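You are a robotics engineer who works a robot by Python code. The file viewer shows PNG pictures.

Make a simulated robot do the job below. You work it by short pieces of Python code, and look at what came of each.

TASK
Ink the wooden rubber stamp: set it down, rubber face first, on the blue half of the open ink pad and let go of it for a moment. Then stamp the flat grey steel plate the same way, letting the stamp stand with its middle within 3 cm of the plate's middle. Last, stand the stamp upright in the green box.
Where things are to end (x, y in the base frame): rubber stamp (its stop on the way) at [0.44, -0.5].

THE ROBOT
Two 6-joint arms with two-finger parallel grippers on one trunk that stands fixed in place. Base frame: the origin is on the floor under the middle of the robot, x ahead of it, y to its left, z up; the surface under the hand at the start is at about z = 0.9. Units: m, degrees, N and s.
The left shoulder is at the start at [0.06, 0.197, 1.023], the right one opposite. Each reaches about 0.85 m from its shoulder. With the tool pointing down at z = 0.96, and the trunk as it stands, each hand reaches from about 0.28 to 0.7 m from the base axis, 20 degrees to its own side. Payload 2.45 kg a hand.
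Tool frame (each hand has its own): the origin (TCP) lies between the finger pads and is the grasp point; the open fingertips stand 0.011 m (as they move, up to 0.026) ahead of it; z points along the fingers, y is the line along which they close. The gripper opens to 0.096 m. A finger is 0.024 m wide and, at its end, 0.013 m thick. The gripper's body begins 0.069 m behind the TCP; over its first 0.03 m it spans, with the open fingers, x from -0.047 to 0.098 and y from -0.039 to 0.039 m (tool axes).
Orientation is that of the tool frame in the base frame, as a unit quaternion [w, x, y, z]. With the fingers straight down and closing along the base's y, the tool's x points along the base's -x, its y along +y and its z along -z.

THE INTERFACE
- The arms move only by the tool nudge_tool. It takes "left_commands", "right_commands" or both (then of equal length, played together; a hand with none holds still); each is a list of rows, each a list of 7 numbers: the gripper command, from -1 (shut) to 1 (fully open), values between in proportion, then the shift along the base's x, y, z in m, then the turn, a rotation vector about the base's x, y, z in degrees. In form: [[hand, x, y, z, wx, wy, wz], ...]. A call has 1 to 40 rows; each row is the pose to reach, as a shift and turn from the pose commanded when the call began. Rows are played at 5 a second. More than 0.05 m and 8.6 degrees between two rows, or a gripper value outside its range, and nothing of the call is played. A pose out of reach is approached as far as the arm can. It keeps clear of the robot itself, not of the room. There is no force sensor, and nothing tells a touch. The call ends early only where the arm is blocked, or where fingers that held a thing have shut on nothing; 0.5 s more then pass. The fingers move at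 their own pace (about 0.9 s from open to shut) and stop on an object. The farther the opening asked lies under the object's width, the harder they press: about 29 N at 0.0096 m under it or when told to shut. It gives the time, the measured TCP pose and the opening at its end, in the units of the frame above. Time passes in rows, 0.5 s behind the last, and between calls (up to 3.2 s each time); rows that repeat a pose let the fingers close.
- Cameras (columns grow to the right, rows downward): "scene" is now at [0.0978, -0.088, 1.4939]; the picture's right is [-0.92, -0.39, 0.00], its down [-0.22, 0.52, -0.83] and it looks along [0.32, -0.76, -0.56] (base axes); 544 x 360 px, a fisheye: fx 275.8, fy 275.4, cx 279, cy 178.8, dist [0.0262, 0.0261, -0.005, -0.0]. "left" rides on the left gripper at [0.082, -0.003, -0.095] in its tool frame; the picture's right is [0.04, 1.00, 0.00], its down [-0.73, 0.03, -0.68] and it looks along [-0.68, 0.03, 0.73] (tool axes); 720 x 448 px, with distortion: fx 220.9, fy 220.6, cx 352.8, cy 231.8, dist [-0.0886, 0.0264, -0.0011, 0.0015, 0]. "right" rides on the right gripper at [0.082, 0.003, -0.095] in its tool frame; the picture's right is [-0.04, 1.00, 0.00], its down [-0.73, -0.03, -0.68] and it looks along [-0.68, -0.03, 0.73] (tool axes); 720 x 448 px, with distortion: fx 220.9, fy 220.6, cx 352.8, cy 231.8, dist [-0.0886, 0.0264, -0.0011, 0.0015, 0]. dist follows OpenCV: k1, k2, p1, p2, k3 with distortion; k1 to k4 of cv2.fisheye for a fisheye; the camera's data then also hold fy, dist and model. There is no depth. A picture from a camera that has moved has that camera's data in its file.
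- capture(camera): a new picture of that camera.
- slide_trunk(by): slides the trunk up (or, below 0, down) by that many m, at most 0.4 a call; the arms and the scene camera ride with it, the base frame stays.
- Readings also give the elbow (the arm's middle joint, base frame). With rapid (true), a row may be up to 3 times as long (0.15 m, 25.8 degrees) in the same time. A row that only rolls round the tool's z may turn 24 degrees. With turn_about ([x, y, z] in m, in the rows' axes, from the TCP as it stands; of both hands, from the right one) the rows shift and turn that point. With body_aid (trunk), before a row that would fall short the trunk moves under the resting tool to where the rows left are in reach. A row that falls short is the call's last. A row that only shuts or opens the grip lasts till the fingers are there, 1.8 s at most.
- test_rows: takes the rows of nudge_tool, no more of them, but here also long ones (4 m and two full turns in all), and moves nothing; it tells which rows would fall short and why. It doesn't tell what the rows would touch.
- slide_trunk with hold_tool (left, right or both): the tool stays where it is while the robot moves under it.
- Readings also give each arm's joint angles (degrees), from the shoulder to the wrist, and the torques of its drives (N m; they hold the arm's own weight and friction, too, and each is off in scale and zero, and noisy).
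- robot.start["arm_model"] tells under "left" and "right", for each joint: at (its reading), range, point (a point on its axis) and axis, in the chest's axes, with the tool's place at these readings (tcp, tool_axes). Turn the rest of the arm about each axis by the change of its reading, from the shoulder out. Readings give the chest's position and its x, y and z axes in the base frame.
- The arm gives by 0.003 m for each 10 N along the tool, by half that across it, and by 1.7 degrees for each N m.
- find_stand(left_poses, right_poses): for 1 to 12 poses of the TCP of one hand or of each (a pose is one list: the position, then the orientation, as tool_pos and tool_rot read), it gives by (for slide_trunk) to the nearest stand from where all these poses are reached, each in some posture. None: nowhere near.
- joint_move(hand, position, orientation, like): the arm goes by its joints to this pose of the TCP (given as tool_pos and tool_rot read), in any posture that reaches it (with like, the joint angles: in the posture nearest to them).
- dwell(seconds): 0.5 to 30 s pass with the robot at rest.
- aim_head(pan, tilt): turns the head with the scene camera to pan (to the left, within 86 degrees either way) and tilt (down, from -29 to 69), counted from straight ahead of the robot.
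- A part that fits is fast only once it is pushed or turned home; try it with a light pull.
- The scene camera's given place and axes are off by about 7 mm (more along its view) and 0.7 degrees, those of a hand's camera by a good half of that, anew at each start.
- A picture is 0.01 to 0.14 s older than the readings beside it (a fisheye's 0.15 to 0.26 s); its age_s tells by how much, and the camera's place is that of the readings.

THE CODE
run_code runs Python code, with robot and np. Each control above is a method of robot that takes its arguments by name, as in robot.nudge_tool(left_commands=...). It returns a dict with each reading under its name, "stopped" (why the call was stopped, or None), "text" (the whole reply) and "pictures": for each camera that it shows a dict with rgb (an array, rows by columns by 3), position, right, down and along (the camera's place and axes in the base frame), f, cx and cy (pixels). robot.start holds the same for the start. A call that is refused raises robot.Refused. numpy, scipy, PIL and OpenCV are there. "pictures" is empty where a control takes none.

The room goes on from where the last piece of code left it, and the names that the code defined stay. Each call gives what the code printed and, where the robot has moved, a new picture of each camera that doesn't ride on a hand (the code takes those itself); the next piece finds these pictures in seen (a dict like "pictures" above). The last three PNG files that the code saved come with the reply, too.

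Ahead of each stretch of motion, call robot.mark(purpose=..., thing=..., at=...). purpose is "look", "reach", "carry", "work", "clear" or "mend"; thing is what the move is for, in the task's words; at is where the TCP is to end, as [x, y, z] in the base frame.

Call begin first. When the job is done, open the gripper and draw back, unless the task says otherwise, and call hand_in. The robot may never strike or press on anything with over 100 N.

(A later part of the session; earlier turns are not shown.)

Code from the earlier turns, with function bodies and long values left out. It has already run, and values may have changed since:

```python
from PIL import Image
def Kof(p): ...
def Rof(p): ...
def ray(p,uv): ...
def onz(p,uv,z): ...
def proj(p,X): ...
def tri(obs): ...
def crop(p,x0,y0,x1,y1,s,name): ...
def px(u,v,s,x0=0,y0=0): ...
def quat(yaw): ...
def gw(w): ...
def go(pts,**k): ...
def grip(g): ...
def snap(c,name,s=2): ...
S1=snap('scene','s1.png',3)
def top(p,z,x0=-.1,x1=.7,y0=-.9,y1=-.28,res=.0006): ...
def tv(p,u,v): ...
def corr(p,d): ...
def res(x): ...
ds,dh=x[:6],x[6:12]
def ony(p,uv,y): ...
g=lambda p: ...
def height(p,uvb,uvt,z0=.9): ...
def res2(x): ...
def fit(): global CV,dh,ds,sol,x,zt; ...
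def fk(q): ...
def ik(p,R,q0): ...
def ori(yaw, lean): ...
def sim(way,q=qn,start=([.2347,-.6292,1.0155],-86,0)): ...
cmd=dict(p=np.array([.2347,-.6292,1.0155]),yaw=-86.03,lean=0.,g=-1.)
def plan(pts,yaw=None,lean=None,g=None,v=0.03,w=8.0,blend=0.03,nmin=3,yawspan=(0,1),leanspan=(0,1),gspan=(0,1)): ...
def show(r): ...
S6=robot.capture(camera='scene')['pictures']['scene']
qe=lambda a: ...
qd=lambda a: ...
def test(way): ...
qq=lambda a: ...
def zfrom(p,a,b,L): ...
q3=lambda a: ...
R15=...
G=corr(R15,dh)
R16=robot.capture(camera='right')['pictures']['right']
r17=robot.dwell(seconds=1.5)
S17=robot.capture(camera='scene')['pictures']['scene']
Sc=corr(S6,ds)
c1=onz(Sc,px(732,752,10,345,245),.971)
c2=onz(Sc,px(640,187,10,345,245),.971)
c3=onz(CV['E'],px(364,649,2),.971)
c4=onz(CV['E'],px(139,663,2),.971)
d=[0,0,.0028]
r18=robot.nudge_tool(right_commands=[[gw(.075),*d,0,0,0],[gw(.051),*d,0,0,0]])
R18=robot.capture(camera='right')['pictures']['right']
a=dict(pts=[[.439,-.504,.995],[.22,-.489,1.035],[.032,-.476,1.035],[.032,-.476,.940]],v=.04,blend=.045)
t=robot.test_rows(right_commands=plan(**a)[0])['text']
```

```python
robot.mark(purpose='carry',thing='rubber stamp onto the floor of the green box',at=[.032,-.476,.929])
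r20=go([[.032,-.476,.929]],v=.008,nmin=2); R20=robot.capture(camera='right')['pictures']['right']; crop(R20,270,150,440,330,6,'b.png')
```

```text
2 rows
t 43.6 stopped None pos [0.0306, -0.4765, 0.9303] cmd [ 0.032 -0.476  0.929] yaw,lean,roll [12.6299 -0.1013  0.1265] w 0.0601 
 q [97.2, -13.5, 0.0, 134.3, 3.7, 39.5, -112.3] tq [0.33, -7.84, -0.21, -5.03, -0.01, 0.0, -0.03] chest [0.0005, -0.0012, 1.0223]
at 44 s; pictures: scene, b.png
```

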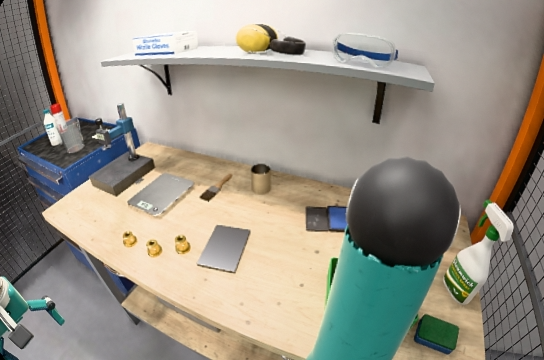

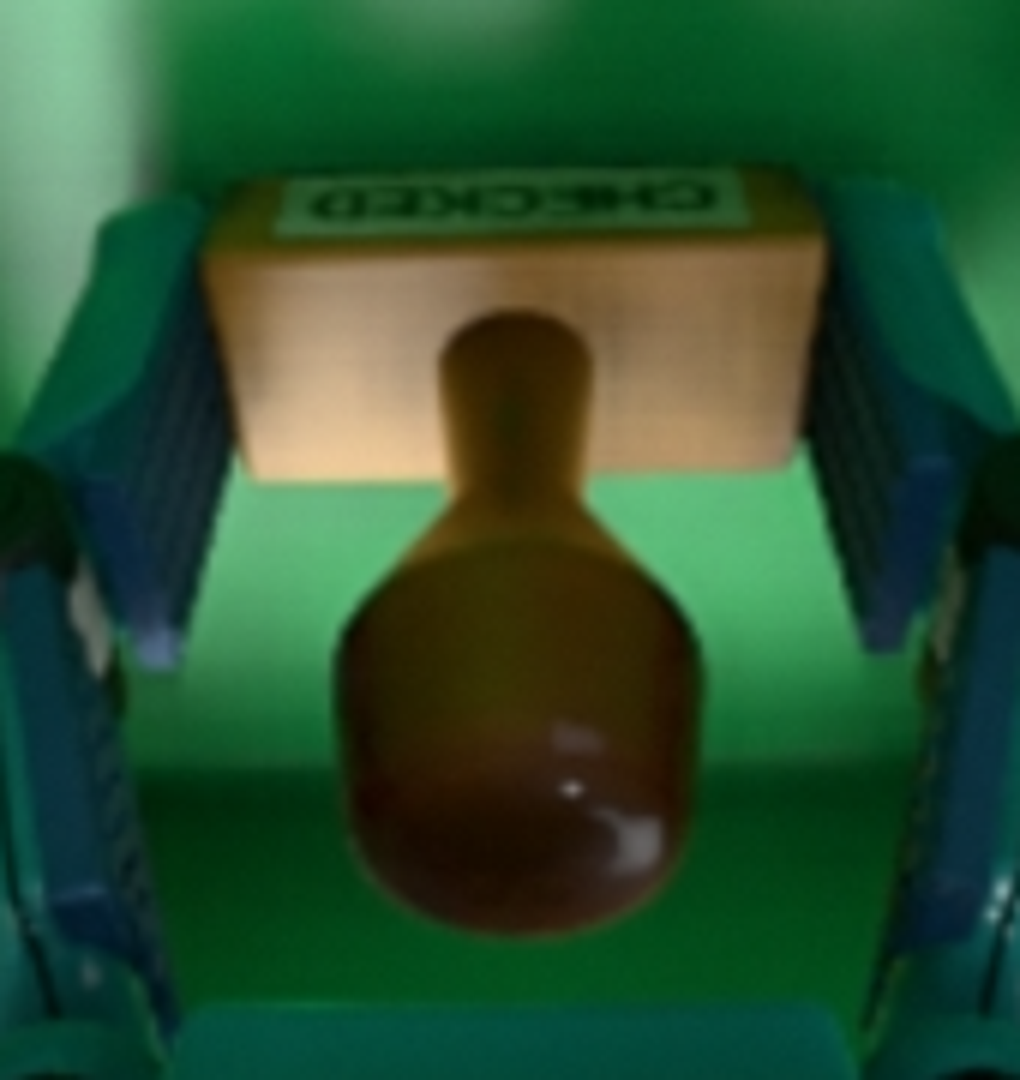

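```python
robot.mark(purpose='clear',thing='rubber stamp standing in the green box',at=[.04,-.476,1.11])
cmd['g']=gw(.08)
rows,new=plan([[.032,-.476,1.05],[.04,-.476,1.11]],g=1.,gspan=(.5,1),v=.035)
rows=[[gw(.08),0,0,0,0,0,0]]+rows
r21=robot.nudge_tool(right_commands=rows); cmd.update(new); show(r21)
R21=snap('right','r21.png'); crop(R21,290,50,420,180,7,'a.png')
S21=robot.capture(camera='scene')['pictures']['scene']
Image.fromarray(np.vstack([S1['rgb'][90:],S21['rgb'][90:]])).resize((1088,1080),Image.LANCZOS).save('cmp.png')
```

```text
t 46.2 stopped None pos [0.0404, -0.4747, 1.1113] cmd [ 0.04  -0.476  1.11 ] yaw,lean,roll [12.6298 -0.1139  0.0126] w 0.0957 
 q [97.2, -27.2, 0.0, 109.3, 2.4, 78.0, -109.8] tq [0.31, -5.01, -0.23, -6.86, -0.01, -0.1, -0.04] chest [0.0006, -0.0012, 1.0222]
at 46 s; pictures: scene, r21.png, a.png, cmp.png
```

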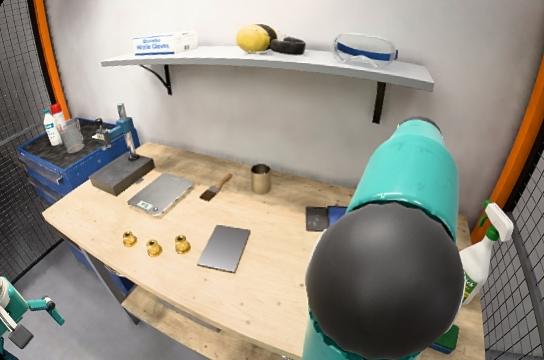

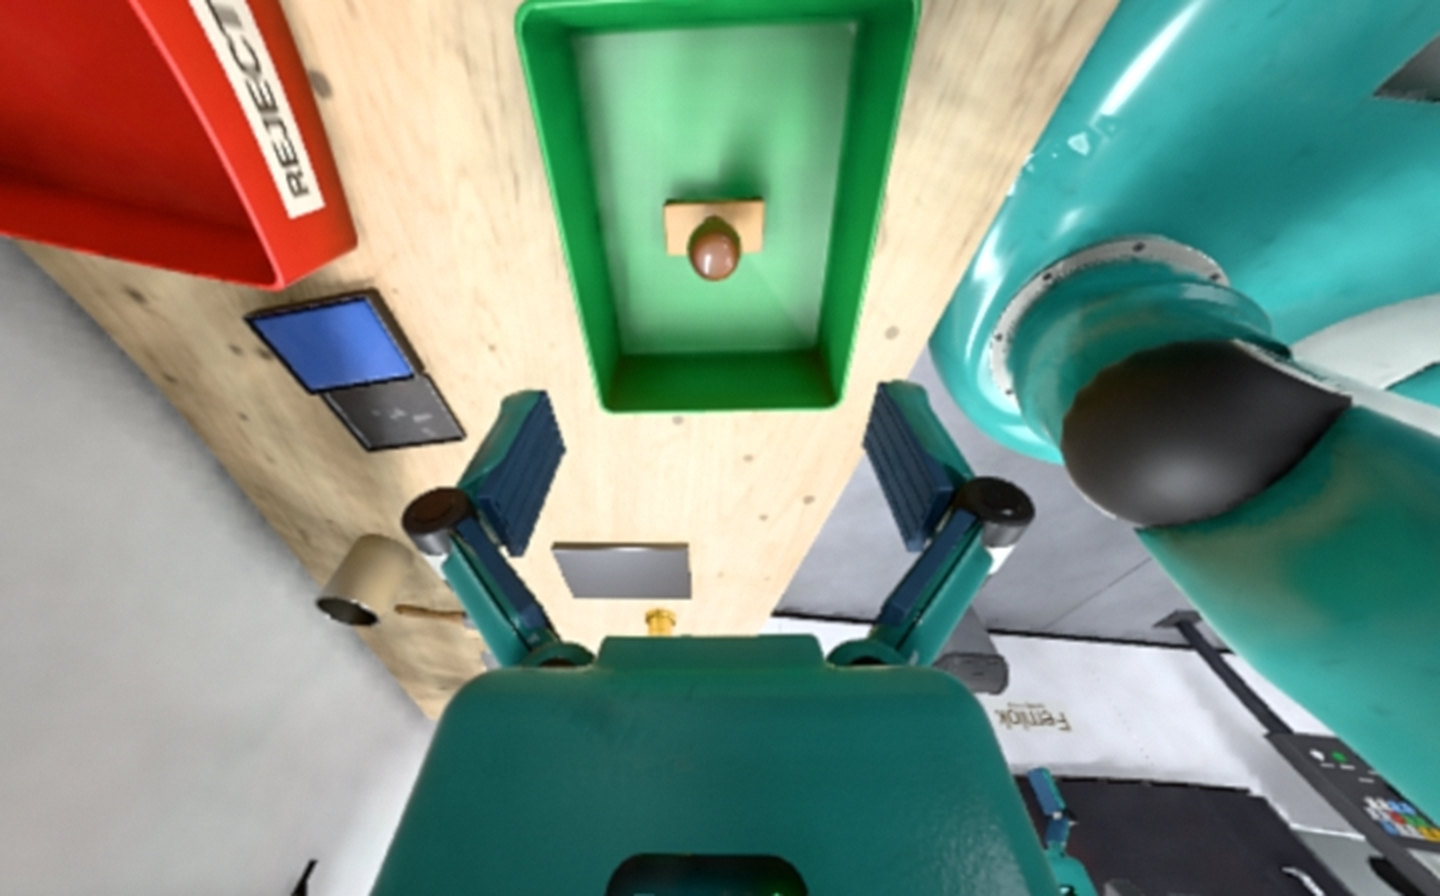

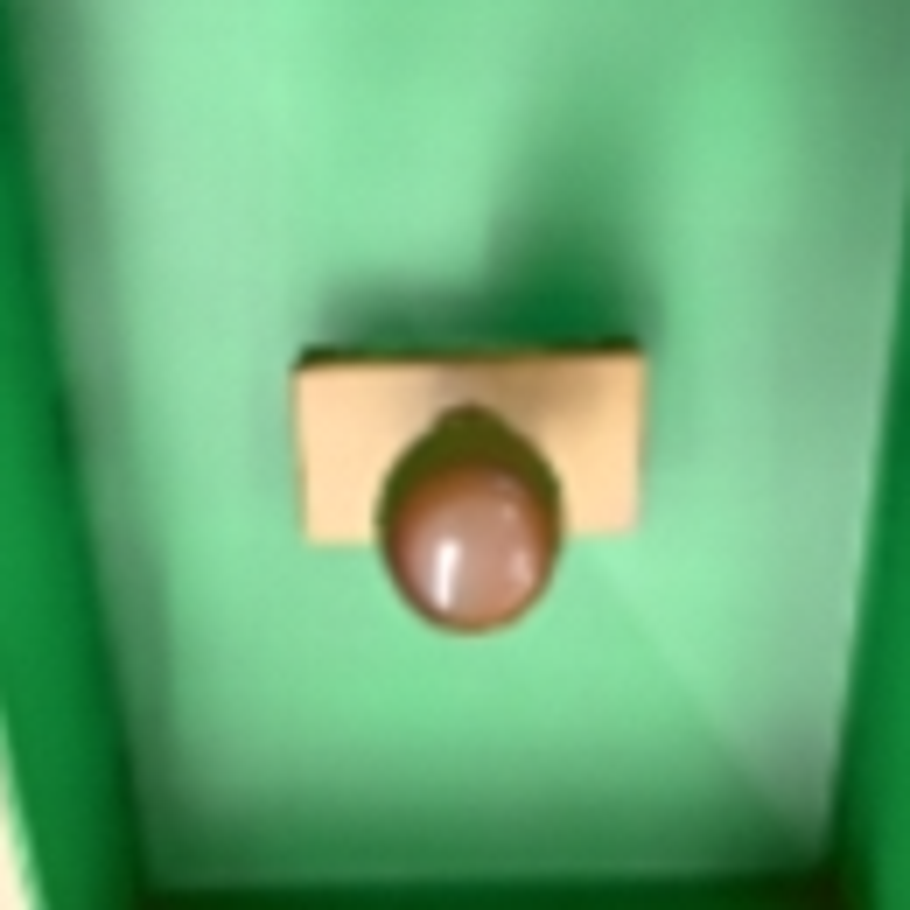

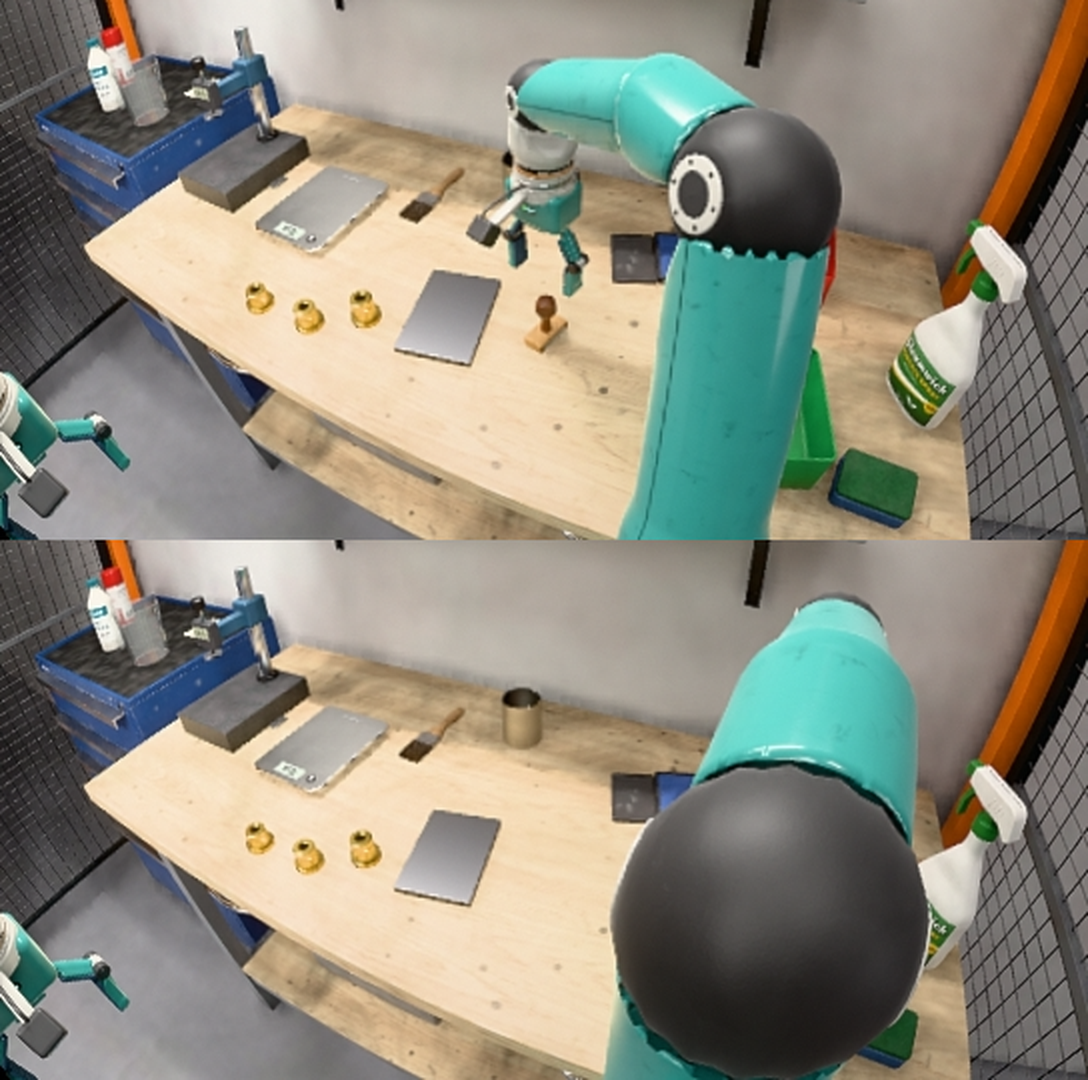

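Request:
hand_in()

```text
Handed in.
```

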